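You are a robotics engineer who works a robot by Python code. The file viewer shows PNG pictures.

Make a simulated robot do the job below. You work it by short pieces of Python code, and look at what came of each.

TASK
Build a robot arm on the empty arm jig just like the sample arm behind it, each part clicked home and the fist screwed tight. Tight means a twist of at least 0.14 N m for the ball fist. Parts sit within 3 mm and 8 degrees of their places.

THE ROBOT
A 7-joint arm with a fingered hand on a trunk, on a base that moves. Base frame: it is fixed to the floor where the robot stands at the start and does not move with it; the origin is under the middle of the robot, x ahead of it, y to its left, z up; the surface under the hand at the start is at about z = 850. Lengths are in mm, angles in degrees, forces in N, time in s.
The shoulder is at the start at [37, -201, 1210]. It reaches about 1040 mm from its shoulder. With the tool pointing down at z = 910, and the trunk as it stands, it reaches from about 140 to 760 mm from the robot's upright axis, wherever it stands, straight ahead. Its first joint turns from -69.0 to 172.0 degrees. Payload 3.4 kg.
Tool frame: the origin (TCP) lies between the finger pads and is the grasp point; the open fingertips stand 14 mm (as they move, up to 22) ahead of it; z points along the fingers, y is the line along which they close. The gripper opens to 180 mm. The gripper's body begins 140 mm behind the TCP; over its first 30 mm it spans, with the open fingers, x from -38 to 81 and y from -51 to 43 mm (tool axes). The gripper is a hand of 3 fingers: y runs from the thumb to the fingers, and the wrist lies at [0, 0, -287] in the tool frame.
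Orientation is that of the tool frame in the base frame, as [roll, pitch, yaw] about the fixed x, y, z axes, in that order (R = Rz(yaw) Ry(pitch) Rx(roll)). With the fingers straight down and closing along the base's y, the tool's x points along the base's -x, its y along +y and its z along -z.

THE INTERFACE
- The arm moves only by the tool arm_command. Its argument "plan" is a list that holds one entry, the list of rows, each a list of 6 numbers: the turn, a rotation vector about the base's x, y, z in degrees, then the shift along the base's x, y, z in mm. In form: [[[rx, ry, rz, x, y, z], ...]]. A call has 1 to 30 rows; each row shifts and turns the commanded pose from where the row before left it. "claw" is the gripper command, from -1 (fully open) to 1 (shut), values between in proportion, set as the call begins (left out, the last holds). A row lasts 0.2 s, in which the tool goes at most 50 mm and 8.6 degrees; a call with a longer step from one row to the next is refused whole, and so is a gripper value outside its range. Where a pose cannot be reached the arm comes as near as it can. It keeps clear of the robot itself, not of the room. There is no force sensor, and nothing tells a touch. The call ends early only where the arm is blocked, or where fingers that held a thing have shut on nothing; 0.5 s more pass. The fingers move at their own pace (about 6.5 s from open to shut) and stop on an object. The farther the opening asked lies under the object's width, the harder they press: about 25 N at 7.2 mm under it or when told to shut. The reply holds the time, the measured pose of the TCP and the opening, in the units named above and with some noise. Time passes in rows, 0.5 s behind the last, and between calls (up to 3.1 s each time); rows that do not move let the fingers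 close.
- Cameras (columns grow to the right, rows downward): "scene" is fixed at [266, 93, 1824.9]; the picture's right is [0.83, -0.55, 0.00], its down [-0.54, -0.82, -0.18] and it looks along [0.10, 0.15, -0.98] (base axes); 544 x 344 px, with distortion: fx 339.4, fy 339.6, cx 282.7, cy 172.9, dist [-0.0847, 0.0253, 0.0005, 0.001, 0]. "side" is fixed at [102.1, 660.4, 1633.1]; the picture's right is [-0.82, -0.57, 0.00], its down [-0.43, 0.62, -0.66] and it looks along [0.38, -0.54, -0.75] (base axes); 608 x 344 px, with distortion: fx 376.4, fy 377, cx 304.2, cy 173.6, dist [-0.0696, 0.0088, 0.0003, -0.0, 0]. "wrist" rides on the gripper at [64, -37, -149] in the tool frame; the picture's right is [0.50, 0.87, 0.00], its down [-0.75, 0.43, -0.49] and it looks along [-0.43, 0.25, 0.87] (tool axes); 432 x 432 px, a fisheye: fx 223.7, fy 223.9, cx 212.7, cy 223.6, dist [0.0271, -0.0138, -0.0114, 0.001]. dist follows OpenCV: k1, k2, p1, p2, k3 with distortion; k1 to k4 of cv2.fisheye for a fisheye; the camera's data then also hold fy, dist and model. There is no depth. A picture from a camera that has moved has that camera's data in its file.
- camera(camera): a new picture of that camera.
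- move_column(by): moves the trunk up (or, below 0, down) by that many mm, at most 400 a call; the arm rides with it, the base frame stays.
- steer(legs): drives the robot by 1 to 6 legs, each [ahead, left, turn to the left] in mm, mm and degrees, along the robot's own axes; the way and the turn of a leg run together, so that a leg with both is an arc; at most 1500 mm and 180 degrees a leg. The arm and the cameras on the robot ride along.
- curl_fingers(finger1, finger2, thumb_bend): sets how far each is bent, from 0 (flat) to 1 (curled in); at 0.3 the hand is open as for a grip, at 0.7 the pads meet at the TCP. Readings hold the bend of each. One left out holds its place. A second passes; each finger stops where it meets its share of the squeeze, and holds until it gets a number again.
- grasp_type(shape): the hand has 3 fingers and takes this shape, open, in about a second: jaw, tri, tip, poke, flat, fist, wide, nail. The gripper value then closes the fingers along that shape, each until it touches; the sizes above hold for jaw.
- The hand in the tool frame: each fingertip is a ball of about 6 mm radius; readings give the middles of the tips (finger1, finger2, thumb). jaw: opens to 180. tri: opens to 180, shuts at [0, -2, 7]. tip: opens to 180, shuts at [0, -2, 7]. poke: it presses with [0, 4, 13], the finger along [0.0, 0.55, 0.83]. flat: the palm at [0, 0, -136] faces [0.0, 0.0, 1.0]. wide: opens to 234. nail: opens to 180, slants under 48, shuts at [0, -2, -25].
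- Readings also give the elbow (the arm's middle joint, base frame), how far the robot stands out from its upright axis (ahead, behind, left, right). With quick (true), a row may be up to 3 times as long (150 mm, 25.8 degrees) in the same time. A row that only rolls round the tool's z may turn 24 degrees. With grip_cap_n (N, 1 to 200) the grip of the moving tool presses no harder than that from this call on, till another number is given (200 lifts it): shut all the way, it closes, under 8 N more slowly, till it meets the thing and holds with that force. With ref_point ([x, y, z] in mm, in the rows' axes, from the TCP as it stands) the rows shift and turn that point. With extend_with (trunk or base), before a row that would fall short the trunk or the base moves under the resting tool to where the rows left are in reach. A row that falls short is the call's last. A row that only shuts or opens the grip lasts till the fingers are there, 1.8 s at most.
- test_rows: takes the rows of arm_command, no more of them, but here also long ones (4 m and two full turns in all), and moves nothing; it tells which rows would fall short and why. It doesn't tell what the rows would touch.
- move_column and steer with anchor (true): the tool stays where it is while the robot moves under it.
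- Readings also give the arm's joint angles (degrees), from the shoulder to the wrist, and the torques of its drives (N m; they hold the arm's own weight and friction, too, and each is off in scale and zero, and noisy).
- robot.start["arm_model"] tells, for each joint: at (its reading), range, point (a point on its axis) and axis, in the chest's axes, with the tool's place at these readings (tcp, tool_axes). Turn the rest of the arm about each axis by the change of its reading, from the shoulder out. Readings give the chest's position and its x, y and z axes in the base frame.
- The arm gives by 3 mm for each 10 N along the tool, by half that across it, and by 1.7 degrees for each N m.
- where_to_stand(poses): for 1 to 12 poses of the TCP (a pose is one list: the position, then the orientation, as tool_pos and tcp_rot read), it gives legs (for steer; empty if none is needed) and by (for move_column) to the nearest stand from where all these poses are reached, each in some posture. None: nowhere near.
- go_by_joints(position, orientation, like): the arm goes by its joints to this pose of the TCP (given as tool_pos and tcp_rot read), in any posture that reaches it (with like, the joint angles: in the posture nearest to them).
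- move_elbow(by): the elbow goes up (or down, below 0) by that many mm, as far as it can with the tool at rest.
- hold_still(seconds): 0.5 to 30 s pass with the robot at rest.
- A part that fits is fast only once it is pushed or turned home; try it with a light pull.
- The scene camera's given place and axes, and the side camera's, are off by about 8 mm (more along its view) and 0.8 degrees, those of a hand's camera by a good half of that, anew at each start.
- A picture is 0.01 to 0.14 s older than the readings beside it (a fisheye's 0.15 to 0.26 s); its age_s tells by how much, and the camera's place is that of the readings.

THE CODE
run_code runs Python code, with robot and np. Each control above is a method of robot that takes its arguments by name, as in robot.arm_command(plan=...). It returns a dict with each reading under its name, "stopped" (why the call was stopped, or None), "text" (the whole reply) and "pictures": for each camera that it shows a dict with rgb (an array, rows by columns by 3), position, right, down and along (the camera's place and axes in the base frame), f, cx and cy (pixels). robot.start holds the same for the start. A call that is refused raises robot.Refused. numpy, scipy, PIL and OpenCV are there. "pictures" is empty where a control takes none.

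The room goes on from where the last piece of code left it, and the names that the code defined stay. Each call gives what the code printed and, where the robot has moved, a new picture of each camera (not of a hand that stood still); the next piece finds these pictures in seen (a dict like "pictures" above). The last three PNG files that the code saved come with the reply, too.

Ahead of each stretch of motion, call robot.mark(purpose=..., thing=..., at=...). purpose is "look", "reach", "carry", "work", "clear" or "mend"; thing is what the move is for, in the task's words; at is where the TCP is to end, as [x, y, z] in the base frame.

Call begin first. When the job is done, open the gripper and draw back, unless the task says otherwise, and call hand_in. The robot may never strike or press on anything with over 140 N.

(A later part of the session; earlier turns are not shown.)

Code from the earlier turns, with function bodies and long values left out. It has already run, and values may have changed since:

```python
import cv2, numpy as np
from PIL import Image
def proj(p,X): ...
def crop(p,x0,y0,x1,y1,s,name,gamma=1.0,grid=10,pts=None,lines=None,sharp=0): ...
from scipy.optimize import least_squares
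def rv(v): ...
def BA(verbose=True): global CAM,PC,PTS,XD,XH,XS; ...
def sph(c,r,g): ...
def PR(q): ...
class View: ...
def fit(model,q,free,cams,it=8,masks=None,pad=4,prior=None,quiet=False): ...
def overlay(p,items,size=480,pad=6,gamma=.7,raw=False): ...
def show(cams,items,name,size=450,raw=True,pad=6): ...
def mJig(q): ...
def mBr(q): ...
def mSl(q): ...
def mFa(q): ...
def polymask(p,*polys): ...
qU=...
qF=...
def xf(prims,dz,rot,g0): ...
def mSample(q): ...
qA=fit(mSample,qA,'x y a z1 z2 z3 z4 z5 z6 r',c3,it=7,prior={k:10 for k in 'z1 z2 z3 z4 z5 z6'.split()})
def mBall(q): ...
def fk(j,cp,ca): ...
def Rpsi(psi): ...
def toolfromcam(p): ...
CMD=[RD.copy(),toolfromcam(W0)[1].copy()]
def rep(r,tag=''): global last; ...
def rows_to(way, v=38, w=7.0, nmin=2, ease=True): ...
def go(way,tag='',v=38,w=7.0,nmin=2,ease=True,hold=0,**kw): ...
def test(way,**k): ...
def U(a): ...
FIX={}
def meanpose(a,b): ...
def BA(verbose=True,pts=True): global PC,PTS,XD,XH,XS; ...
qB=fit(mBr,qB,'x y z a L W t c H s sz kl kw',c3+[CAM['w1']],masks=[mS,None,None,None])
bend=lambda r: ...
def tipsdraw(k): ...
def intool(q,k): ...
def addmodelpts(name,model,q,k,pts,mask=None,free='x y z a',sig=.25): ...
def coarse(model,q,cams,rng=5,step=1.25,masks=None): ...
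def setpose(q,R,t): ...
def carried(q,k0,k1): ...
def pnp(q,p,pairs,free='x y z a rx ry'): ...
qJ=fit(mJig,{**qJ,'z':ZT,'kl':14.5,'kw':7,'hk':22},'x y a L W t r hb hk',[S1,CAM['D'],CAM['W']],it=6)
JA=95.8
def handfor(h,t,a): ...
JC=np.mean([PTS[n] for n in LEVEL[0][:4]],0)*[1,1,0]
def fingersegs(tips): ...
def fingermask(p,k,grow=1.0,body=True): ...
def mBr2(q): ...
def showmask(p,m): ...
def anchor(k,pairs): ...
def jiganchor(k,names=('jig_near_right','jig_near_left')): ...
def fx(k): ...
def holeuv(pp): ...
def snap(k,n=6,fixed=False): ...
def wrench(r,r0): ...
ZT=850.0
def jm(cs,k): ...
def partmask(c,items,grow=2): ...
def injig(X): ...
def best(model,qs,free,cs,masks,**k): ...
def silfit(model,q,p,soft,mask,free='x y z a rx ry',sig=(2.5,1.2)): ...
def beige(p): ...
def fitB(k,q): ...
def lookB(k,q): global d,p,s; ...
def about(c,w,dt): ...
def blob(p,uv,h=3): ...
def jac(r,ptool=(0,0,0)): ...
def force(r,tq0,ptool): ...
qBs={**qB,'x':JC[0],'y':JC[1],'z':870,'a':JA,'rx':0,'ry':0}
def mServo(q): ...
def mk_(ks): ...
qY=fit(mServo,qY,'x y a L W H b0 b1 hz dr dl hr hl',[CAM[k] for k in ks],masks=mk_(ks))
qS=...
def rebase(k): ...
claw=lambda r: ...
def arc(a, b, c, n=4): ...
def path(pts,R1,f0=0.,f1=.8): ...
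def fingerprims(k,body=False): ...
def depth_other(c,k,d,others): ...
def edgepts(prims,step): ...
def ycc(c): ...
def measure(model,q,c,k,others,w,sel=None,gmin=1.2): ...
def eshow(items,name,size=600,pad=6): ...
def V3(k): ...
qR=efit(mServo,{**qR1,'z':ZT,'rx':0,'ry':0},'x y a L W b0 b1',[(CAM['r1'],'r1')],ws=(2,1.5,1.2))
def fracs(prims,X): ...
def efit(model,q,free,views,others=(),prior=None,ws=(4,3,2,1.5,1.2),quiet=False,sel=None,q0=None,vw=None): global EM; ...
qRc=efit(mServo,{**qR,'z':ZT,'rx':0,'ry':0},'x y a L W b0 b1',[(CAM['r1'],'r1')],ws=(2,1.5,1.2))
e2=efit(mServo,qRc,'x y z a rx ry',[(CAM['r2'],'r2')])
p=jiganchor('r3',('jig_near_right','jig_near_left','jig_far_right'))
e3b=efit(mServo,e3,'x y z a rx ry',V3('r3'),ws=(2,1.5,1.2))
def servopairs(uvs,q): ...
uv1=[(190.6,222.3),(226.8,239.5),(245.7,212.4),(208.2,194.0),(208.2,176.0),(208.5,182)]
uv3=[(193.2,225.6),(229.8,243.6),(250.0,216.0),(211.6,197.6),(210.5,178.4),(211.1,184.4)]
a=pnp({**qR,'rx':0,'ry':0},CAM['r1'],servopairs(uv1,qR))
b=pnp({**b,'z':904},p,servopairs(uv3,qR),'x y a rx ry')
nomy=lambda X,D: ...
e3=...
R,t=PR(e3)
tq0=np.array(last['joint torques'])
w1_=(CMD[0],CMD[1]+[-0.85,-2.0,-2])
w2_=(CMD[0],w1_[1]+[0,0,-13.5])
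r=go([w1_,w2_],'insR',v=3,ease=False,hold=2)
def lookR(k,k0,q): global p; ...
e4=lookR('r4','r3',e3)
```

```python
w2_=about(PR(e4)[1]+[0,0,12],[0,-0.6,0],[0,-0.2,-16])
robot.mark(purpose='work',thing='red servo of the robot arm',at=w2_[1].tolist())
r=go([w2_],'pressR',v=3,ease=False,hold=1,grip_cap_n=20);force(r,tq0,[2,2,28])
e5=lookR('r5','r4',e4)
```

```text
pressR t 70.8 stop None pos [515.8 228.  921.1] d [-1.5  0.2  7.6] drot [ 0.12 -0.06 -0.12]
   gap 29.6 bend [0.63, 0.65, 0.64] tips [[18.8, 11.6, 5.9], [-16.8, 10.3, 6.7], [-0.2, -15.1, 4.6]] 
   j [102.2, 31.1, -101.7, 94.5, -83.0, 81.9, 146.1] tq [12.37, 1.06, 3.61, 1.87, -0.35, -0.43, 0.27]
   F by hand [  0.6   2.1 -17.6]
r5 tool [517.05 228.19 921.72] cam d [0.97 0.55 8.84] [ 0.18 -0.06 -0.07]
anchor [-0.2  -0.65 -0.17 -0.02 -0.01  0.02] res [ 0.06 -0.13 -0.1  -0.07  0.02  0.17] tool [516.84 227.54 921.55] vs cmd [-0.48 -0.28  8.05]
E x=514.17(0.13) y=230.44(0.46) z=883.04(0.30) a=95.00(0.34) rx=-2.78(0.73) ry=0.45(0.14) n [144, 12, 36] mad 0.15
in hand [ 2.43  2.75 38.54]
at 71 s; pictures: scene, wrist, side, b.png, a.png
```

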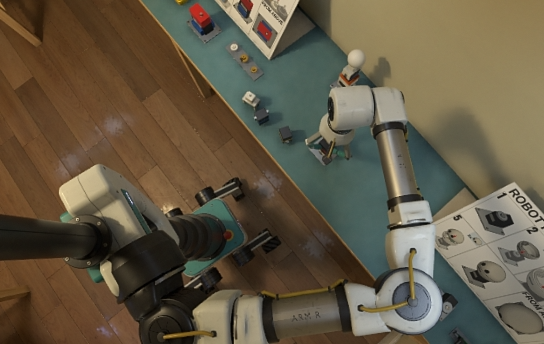

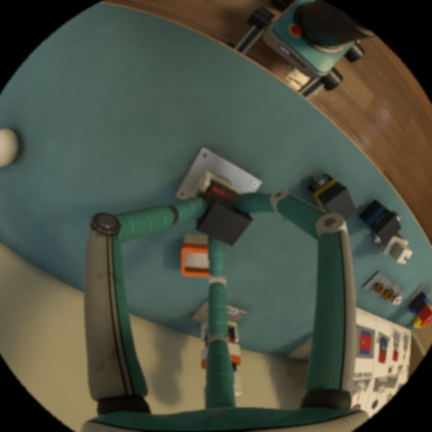

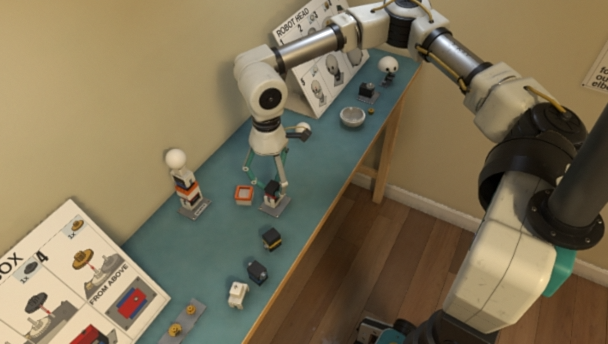

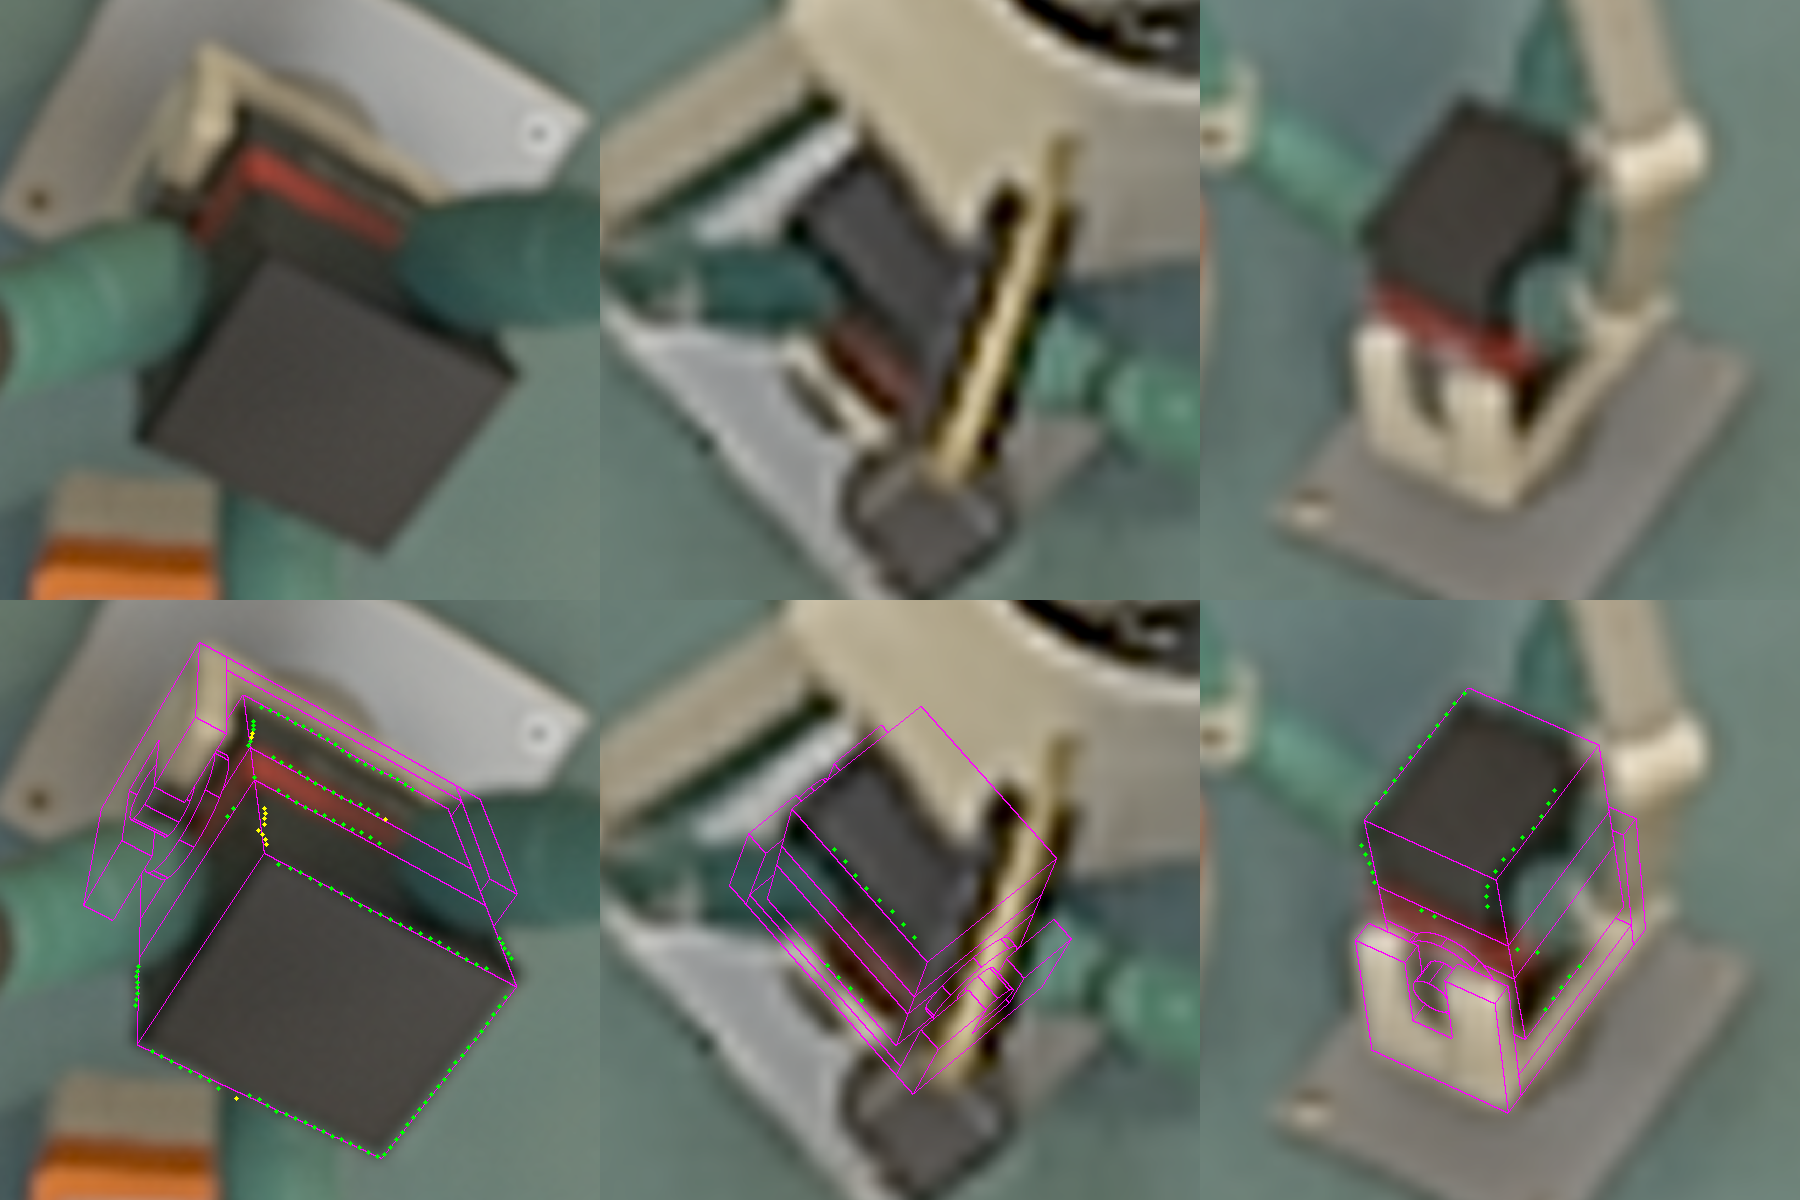

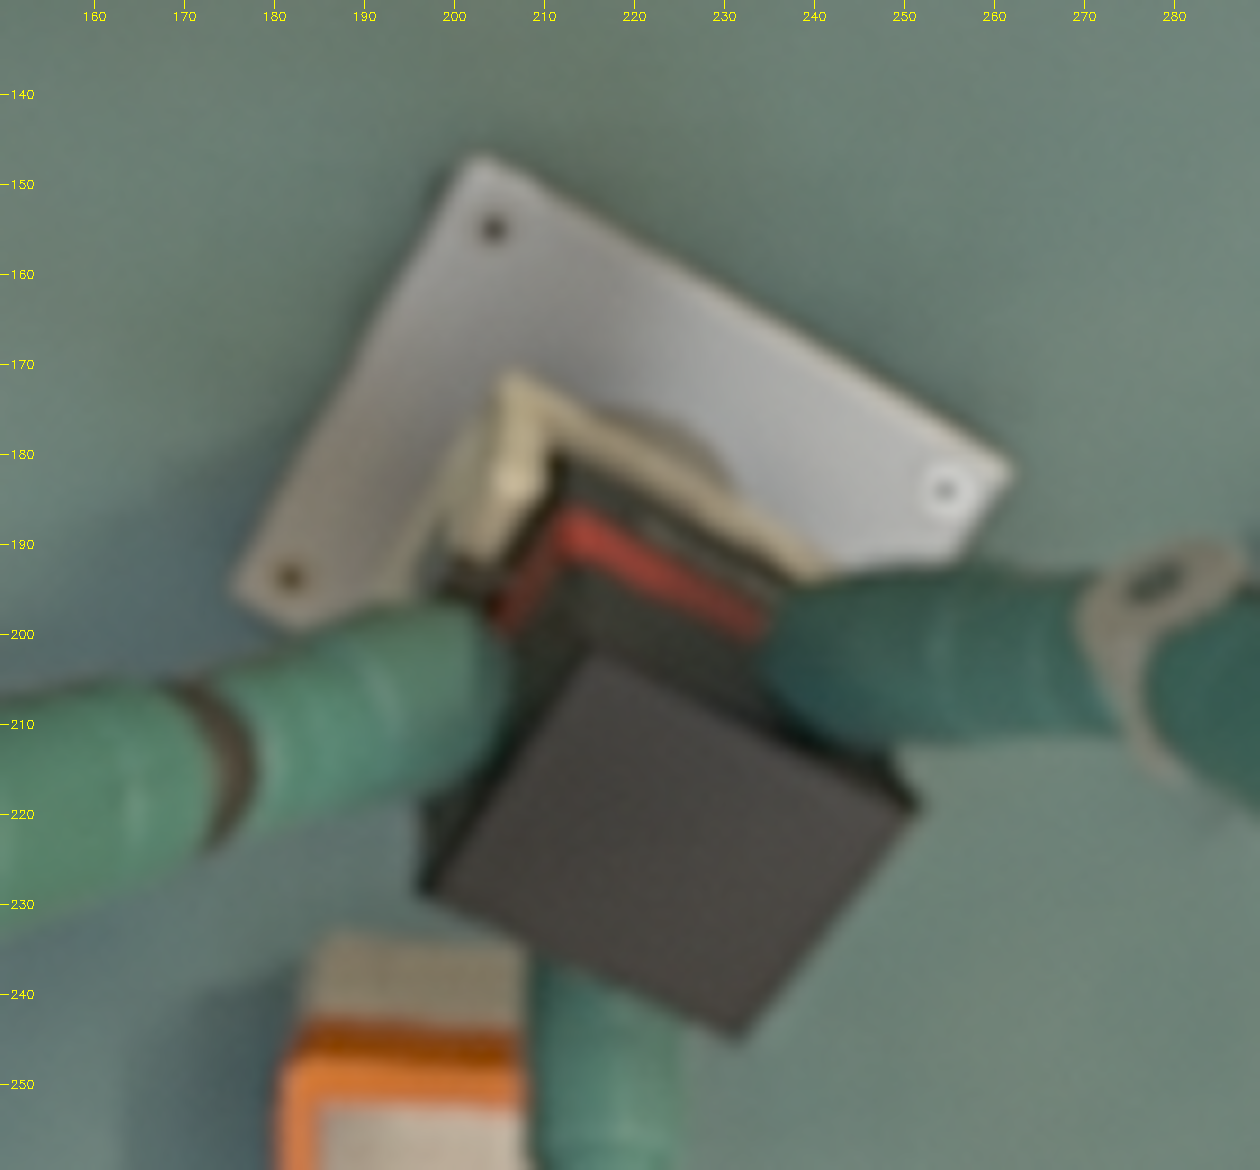

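```python
qF.update(z=ZT,H=31.3,t=6,L=46,W=28.3,c=4.2,s=8.1,sz=16.3,bh=52,sh=62)
def mSample(q):
    return mJig(qJ)[:2]+xf(mBr(qB),q['z1'],0,10)+xf(mServo(qR),q['z2'],0,20)+xf(mSl(qS),q['z3'],1,30)+xf(mServo(qU),q['z4'],1,40)+xf(mFa(qF),q['z5'],1,50)+[sph((0,0,q['z6']),q['r'],60)]
qA.update(z=ZT,z1=20,z2=29,z3=62,z4=78,z5=106,z6=183.5,r=22.5)
VS=[(CAM[k],k) for k in('r1','r2','w7','w22','w1')]+[(CAM[k],None) for k in 'SDW']
qA=efit(mSample,qA,'x y a z1 z2 z3 z4 z5',VS,prior={f'z{i}':10 for i in range(1,7)},ws=(3,2,1.5,1.2))
Image.fromarray(np.hstack([overlay(CAM[k],[(mSample,qA)],800,-6,raw=True) for k in('r1','D')])).save('a.png')
crop(CAM['r1'],0,140,150,330,7,'b.png',0.7,sharp=1)
```

```text
E x=683.43(0.06) y=358.37(0.03) a=95.41(0.11) z1=20.01(0.14) z2=29.91(0.12) z3=63.10(0.07) z4=80.07(0.14) z5=106.59(0.04) n [452, 374, 221, 322, 143, 58, 221, 111] mad 0.30
at 71 s; pictures: a.png, b.png
```

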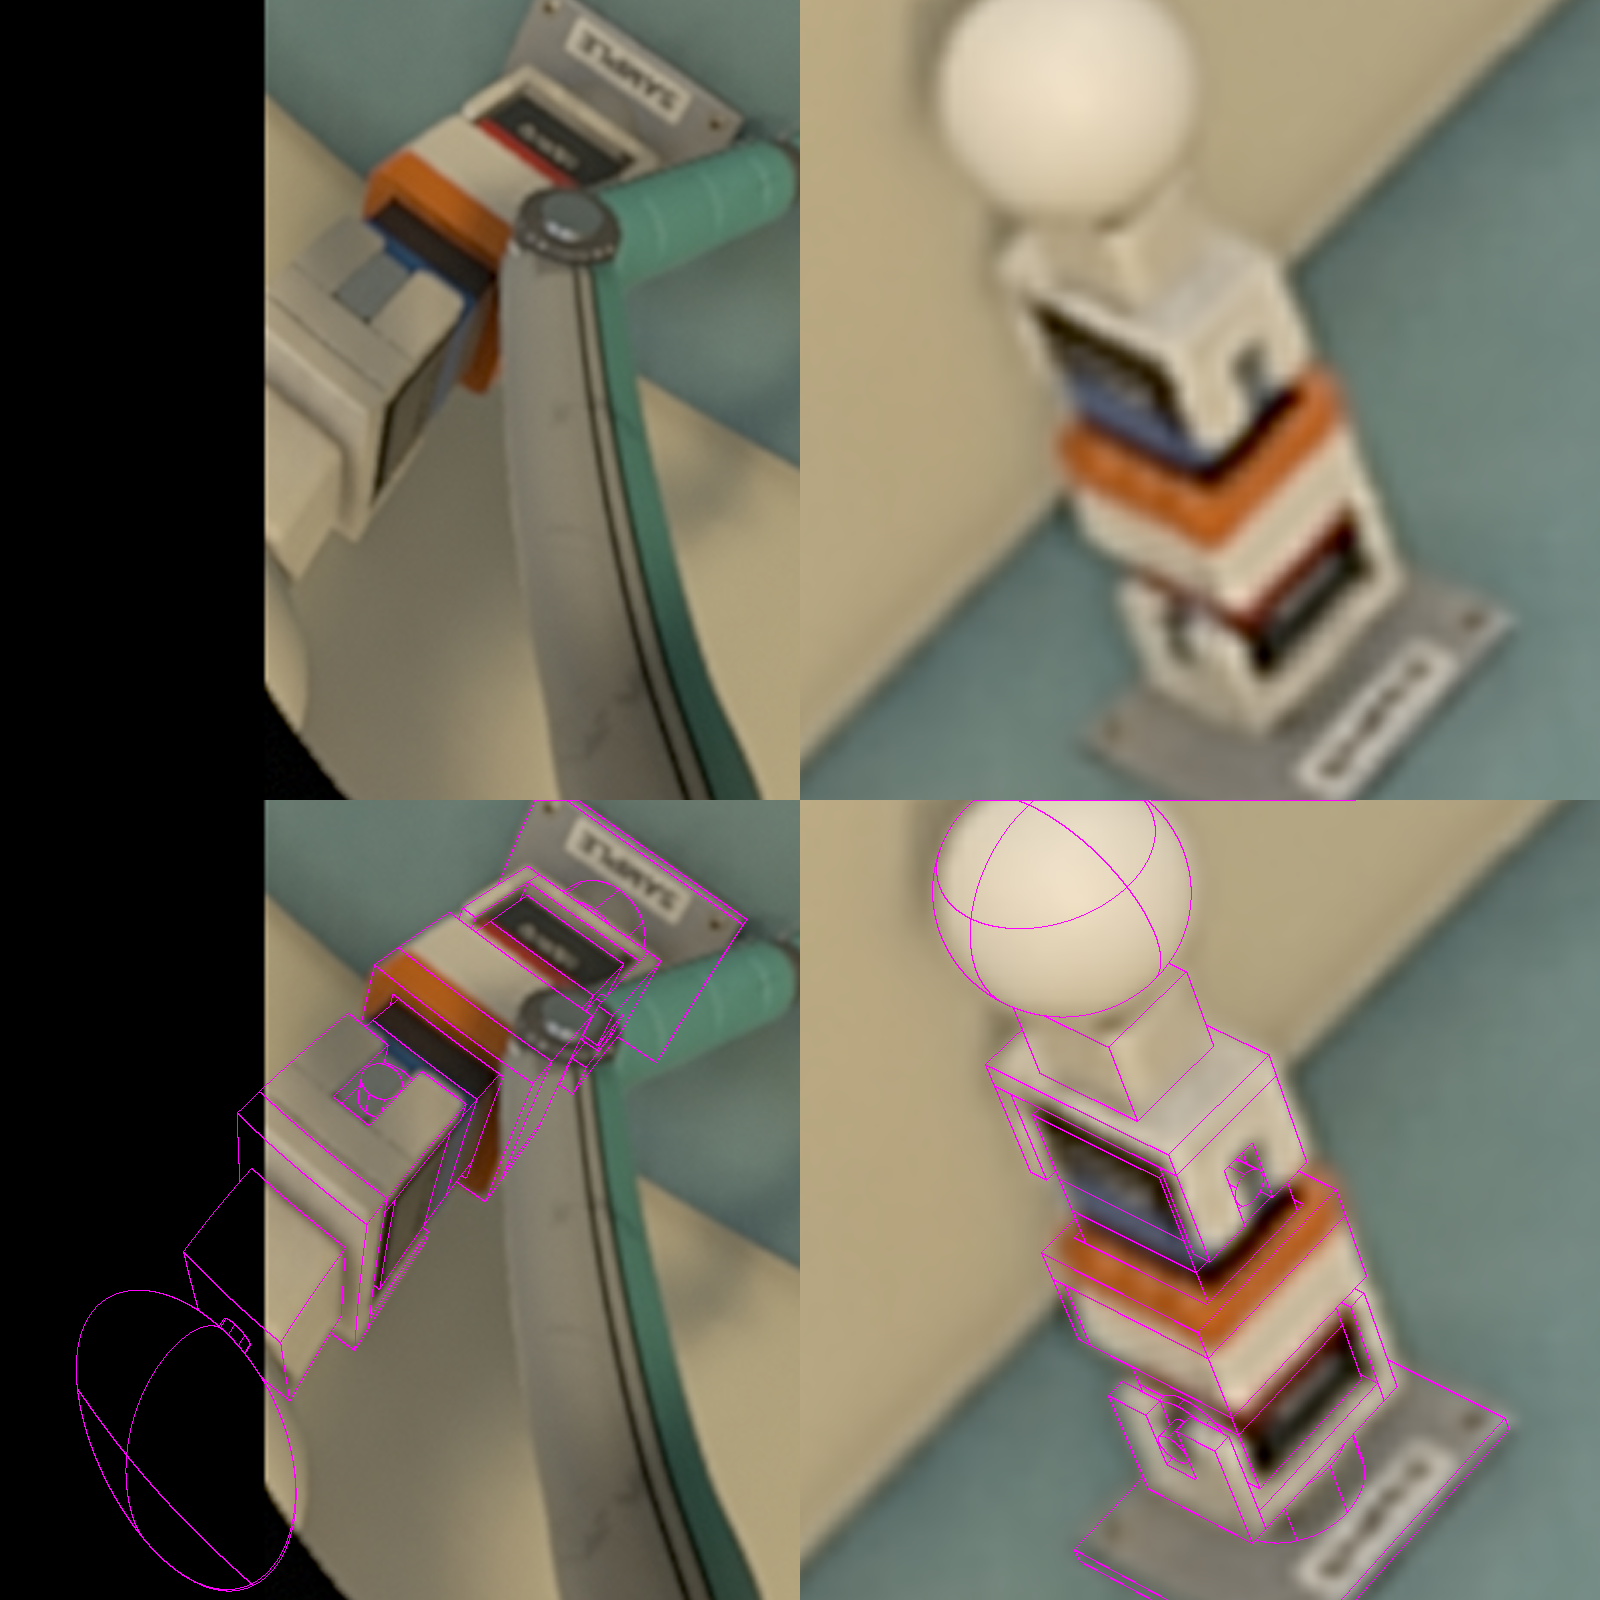

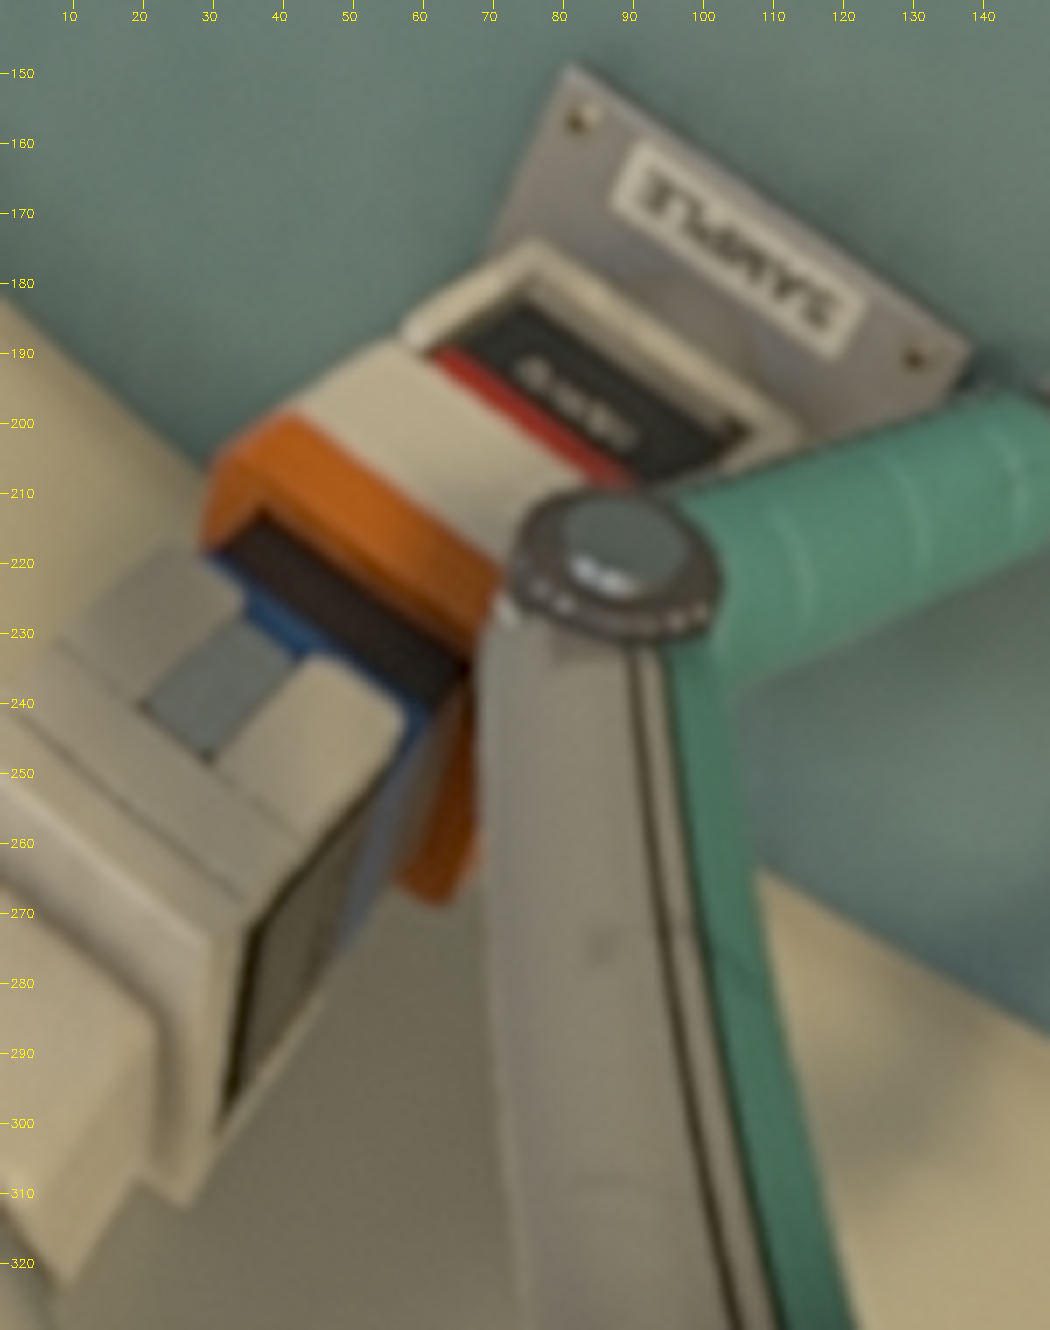

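```python
w2_=about(JC+[0,0,893],[2.5,0,0],[0.3,-1.0,-1.0])
robot.mark(purpose='work',thing='red servo of the robot arm',at=w2_[1].tolist())
r=go([w2_],'pressR',v=1.5,w=1.3,ease=False,hold=2);force(r,tq0,[2,2,28])
e6=lookR('r6','r5',e5)
```

```text
pressR t 71.6 stop None pos [516.7 227.7 921.6] d [-0.9  1.8  9.3] drot [ 0.24 -0.09 -0.11]
   gap 29.7 bend [0.63, 0.65, 0.64] tips [[18.8, 11.6, 5.9], [-16.8, 10.3, 6.7], [-0.2, -15.1, 4.6]] 
   j [101.7, 33.0, -101.8, 95.3, -82.2, 79.6, 144.8] tq [11.38, 0.91, 2.46, 2.18, -0.55, 0.21, 0.25]
   F by hand [ -0.2   1.2 -19.2]
r6 tool [516.92 227.17 921.42] cam d [-0.49  0.7   8.9 ] [ 0.19 -0.03 -0.06]
anchor [-0.1  -0.46 -0.71 -0.03 -0.01  0.03] res [ 0.09  0.11 -0.11 -0.21 -0.01  0.05] tool [516.82 226.71 920.71] vs cmd [-0.8   0.78  8.37]
E x=514.21(0.13) y=229.31(0.55) z=882.42(0.27) a=94.63(0.38) rx=-4.07(0.87) ry=0.41(0.15) n [149, 14, 35] mad 0.19
in hand [ 2.57  0.75 38.38]
at 72 s; pictures: scene, wrist, side, b.png, a.png
```

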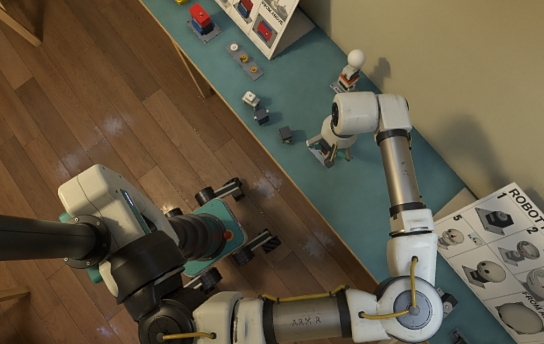

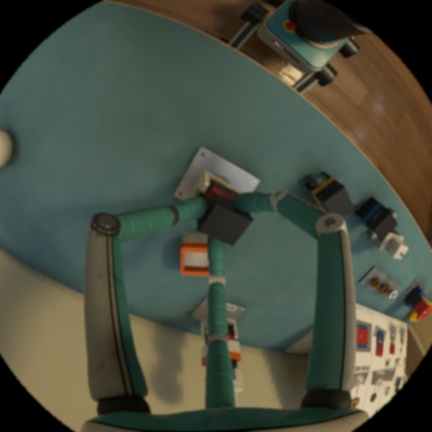

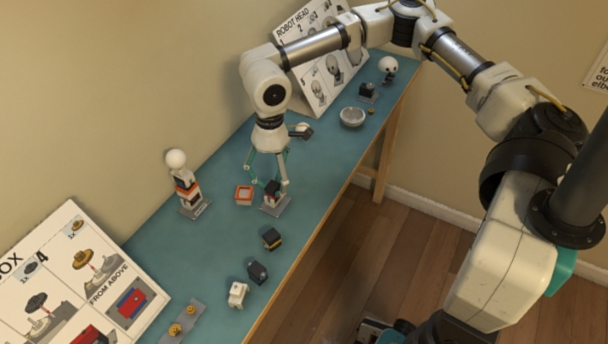

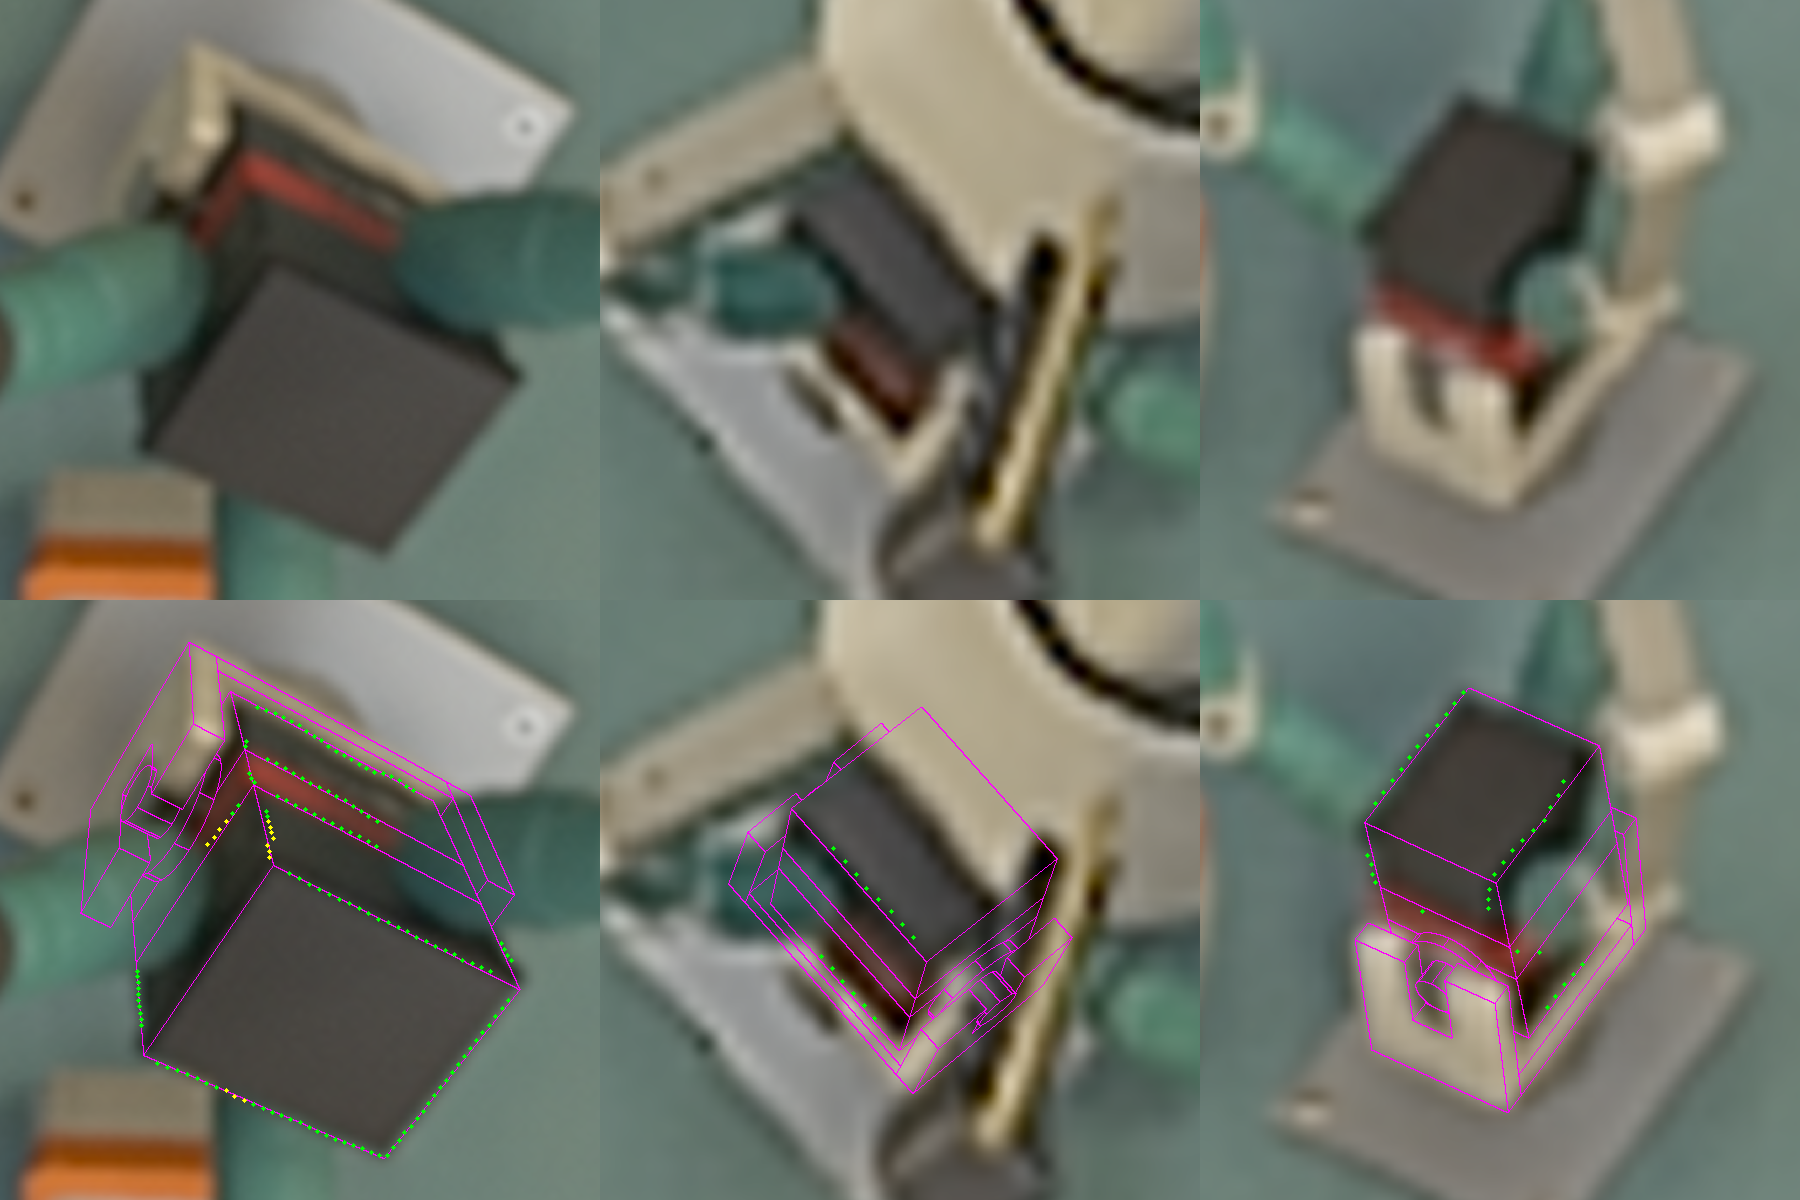

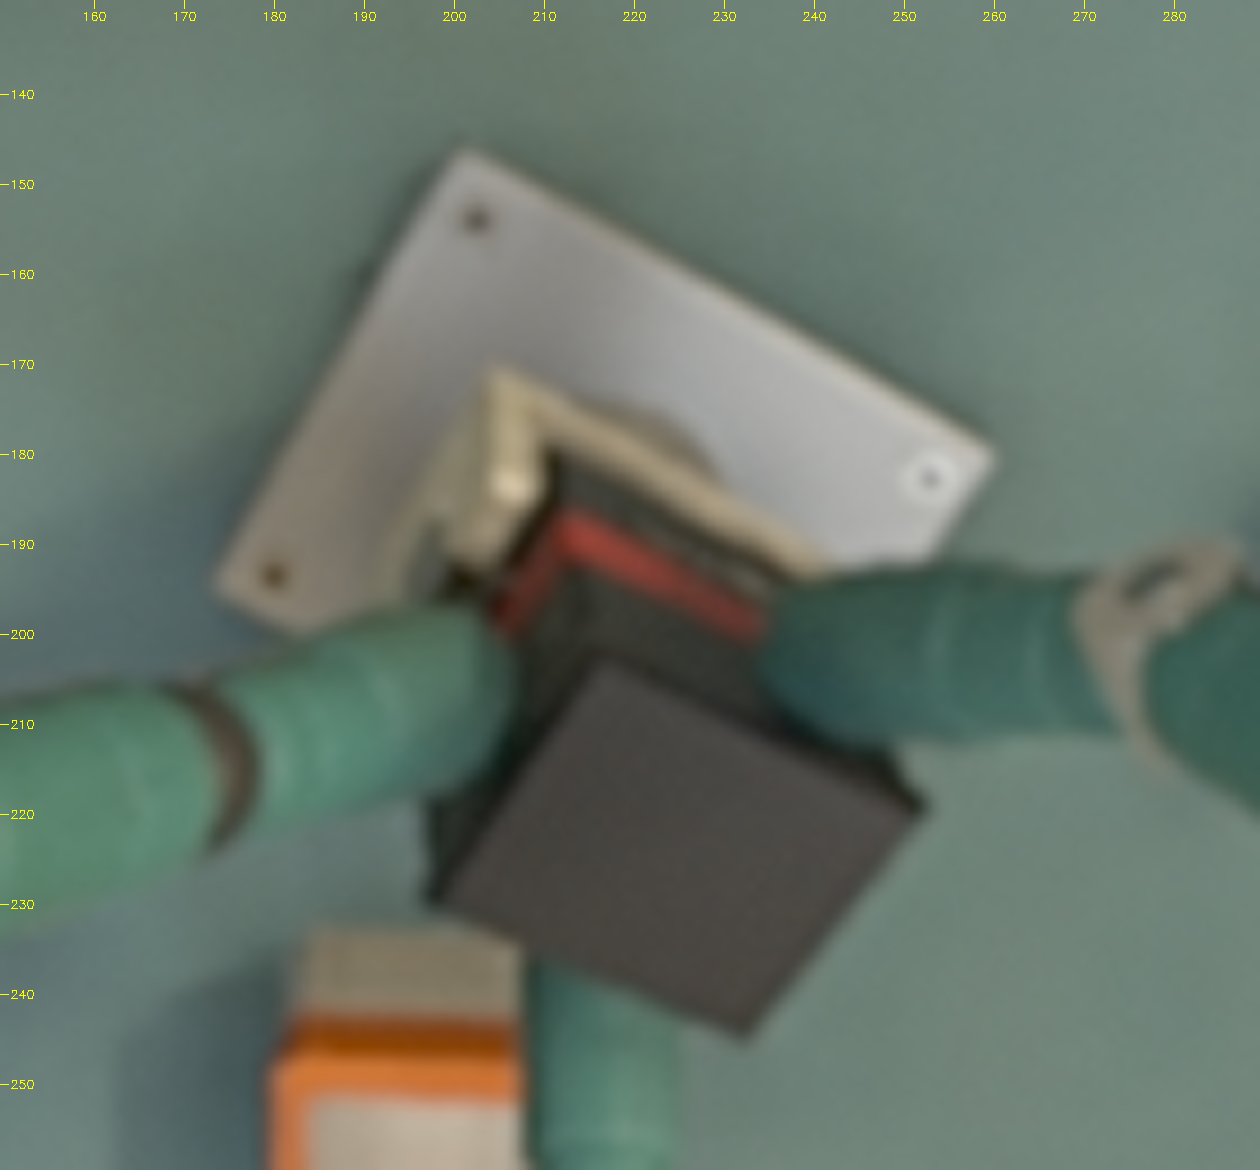

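```python
qRs={**qR,'x':JC[0],'y':JC[1],'z':881,'a':JA,'rx':0,'ry':0}
for k in('r5','r6'):
    efit(mServo,qRs,'z',V3(k),ws=(1.5,1.2),sel=nomy,others=[(mBr,qBs)])
    efit(mServo,qRs,'x y z',V3(k),ws=(1.5,1.2),sel=nomy,others=[(mBr,qBs)])
g=np.array([517.6,228.0,925.0])
robot.mark(purpose='work',thing='red servo of the robot arm',at=g.tolist())
r=go([(rv([-2,0,0])@CMD[0],g)],'pullR',v=4,ease=False,hold=2);force(r,tq0,[2,2,28])
snap('r7',fixed=True);p=jiganchor('r7',('jig_near_right','jig_near_left','jig_far_right'))
efit(mServo,qRs,'x y z a rx ry',V3('r7'),ws=(3,2,1.5,1.2),sel=nomy,others=[(mBr,qBs)])
e=efit(mServo,qRs,'z',V3('r7'),ws=(2,1.5,1.2),sel=nomy,others=[(mBr,qBs)]);eshow([(mServo,e),(mBr,qBs)],'b.png')
Image.fromarray(np.hstack([crop(FIX[k][1],255,170,295,215,12,None,.7,sharp=1) for k in('r5','r6','r7')])).save('a.png')
```

```text
E z=881.71(0.12) n [100, 11, 36] mad 0.38
E x=513.95(0.11) y=231.66(0.14) z=884.23(0.30) n [129, 15, 36] mad 0.16
E z=881.31(0.12) n [113, 13, 40] mad 0.39
E x=514.16(0.12) y=231.44(0.15) z=883.17(0.29) n [135, 16, 39] mad 0.21
pullR t 73.0 stop None pos [517.7 228.6 926.2] d [0.1 0.6 1.2] drot [ 0.21  0.1  -0.02]
   gap 29.4 bend [0.63, 0.65, 0.64] tips [[19.1, 12.0, 6.9], [-16.6, 9.1, 6.9], [0.1, -15.9, 5.2]] 
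   j [102.7, 31.5, -102.1, 95.0, -82.3, 81.4, 146.0] tq [21.17, 1.23, 10.04, 1.11, 0.63, 0.21, 0.31]
   F by hand [ 0.2 -0.   0.8]
r7 tool [516.9  228.5  925.99] cam d [-1.49  0.4   0.77] [ 0.15  0.09 -0.04]
anchor [-0.29 -0.66 -1.11 -0.02  0.   -0.01] res [ 0.12  0.06 -0.19 -0.07  0.04 -0.05] tool [516.61 227.84 924.87] vs cmd [-0.99 -0.16 -0.13]
E x=513.95(0.11) y=230.94(0.43) z=885.22(0.24) a=95.58(0.33) rx=-1.76(0.67) ry=0.45(0.14) n [140, 15, 45] mad 0.20
E z=883.26(0.14) n [103, 12, 46] mad 0.38
at 73 s; pictures: scene, wrist, side, b.png, a.png
```

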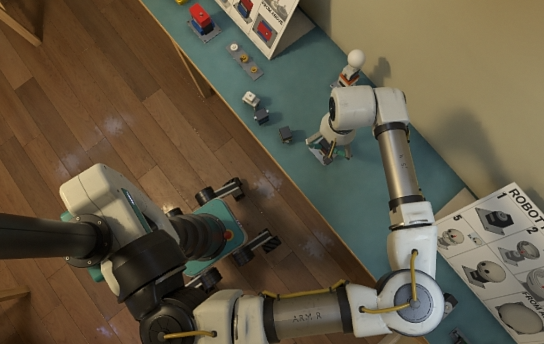

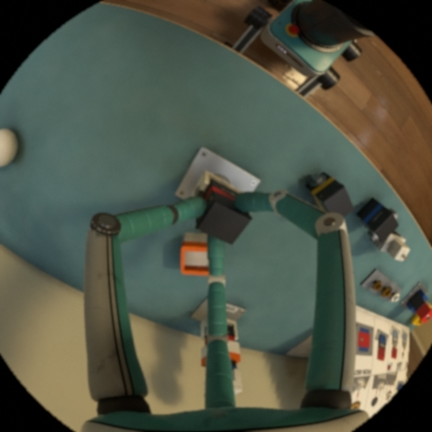

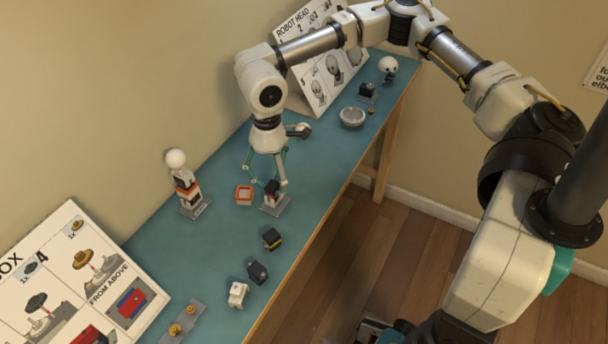

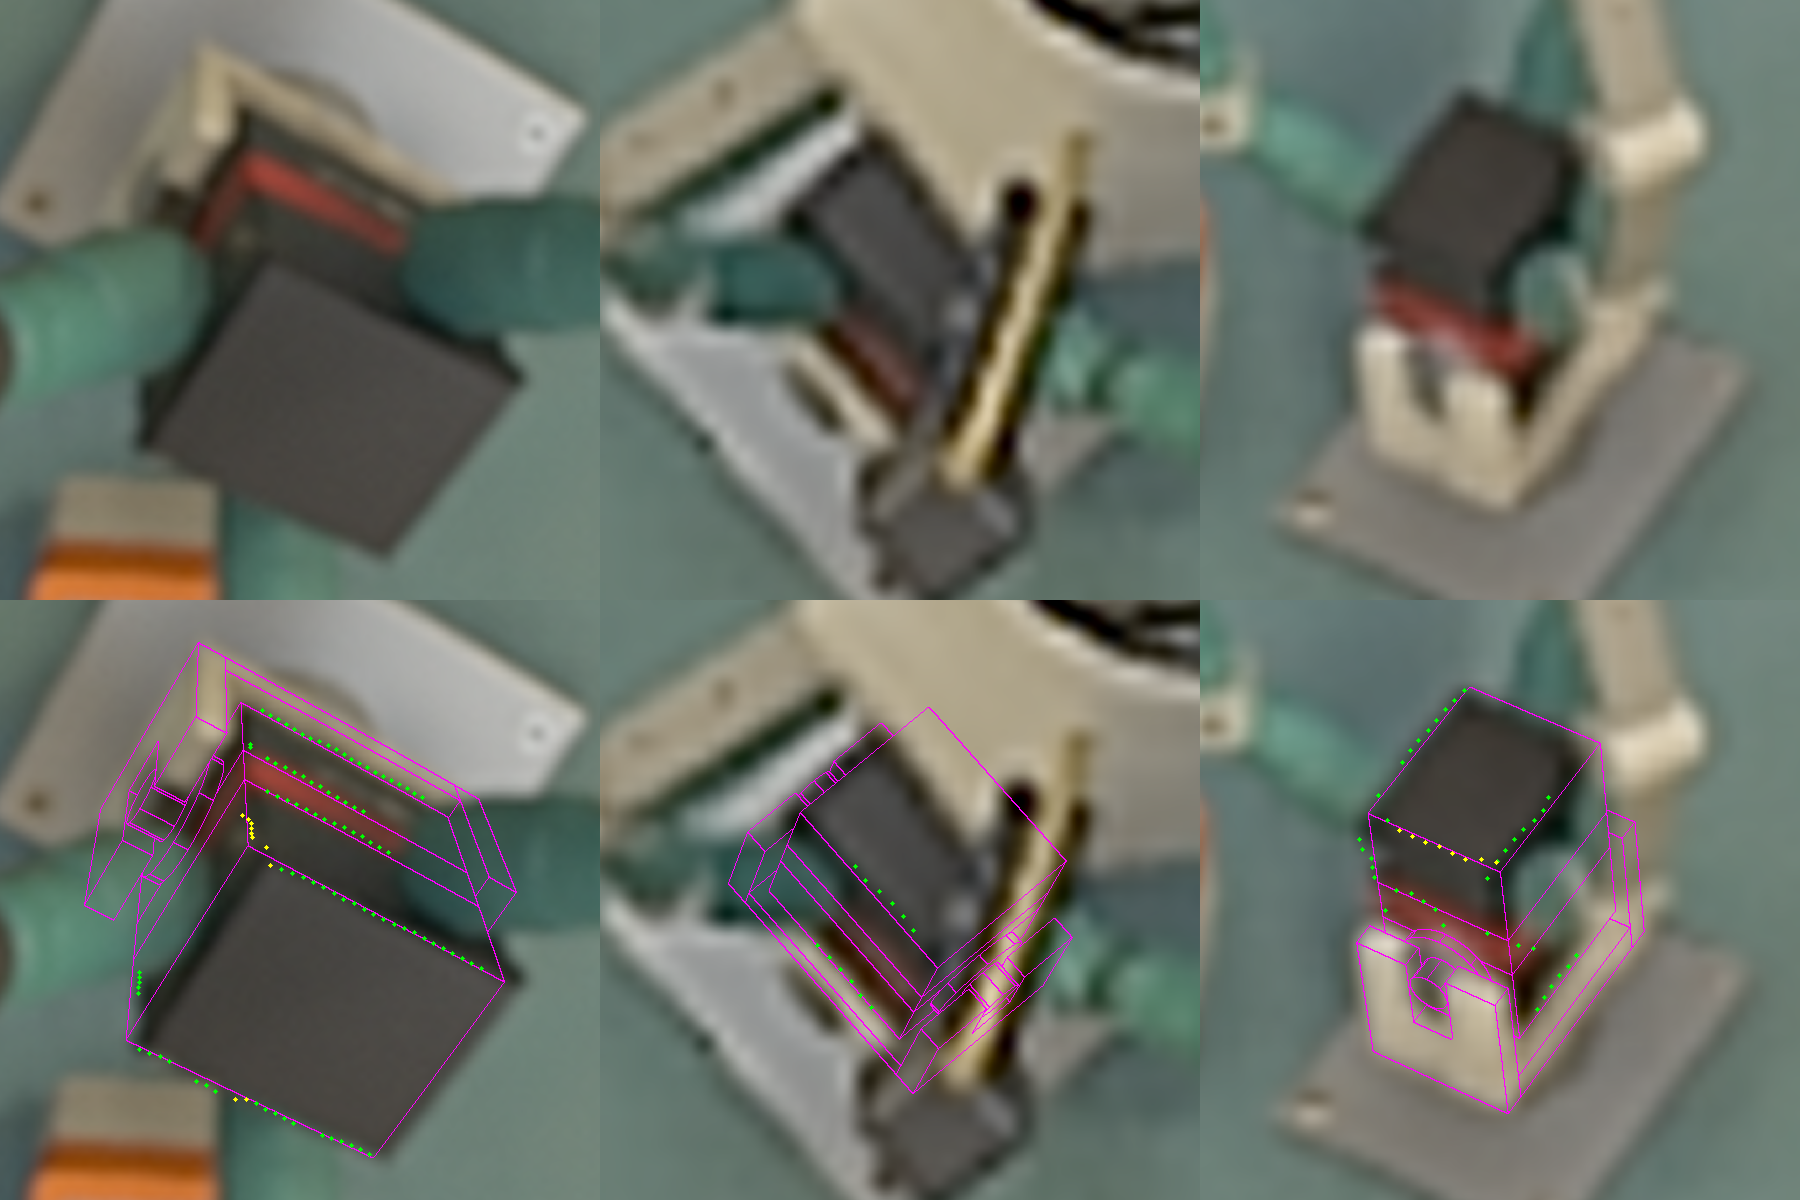

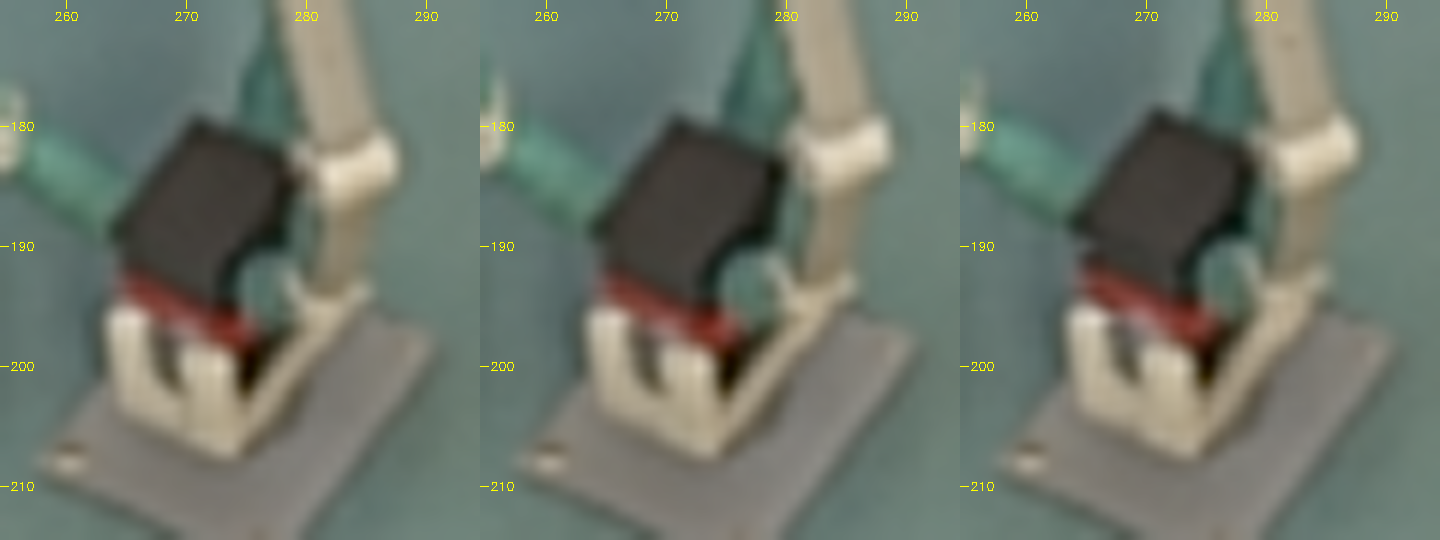

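```python
crop(p,185,165,265,250,14,'a.png',0.5,grid=5,sharp=1)
crop(CAM['r1'],185,165,265,250,14,'b.png',0.5,grid=5,sharp=1)
crop(CAM['r6'],185,165,265,250,14,'c.png',0.5,grid=5,sharp=1)
```

```text
at 73 s; pictures: a.png, b.png, c.png
```

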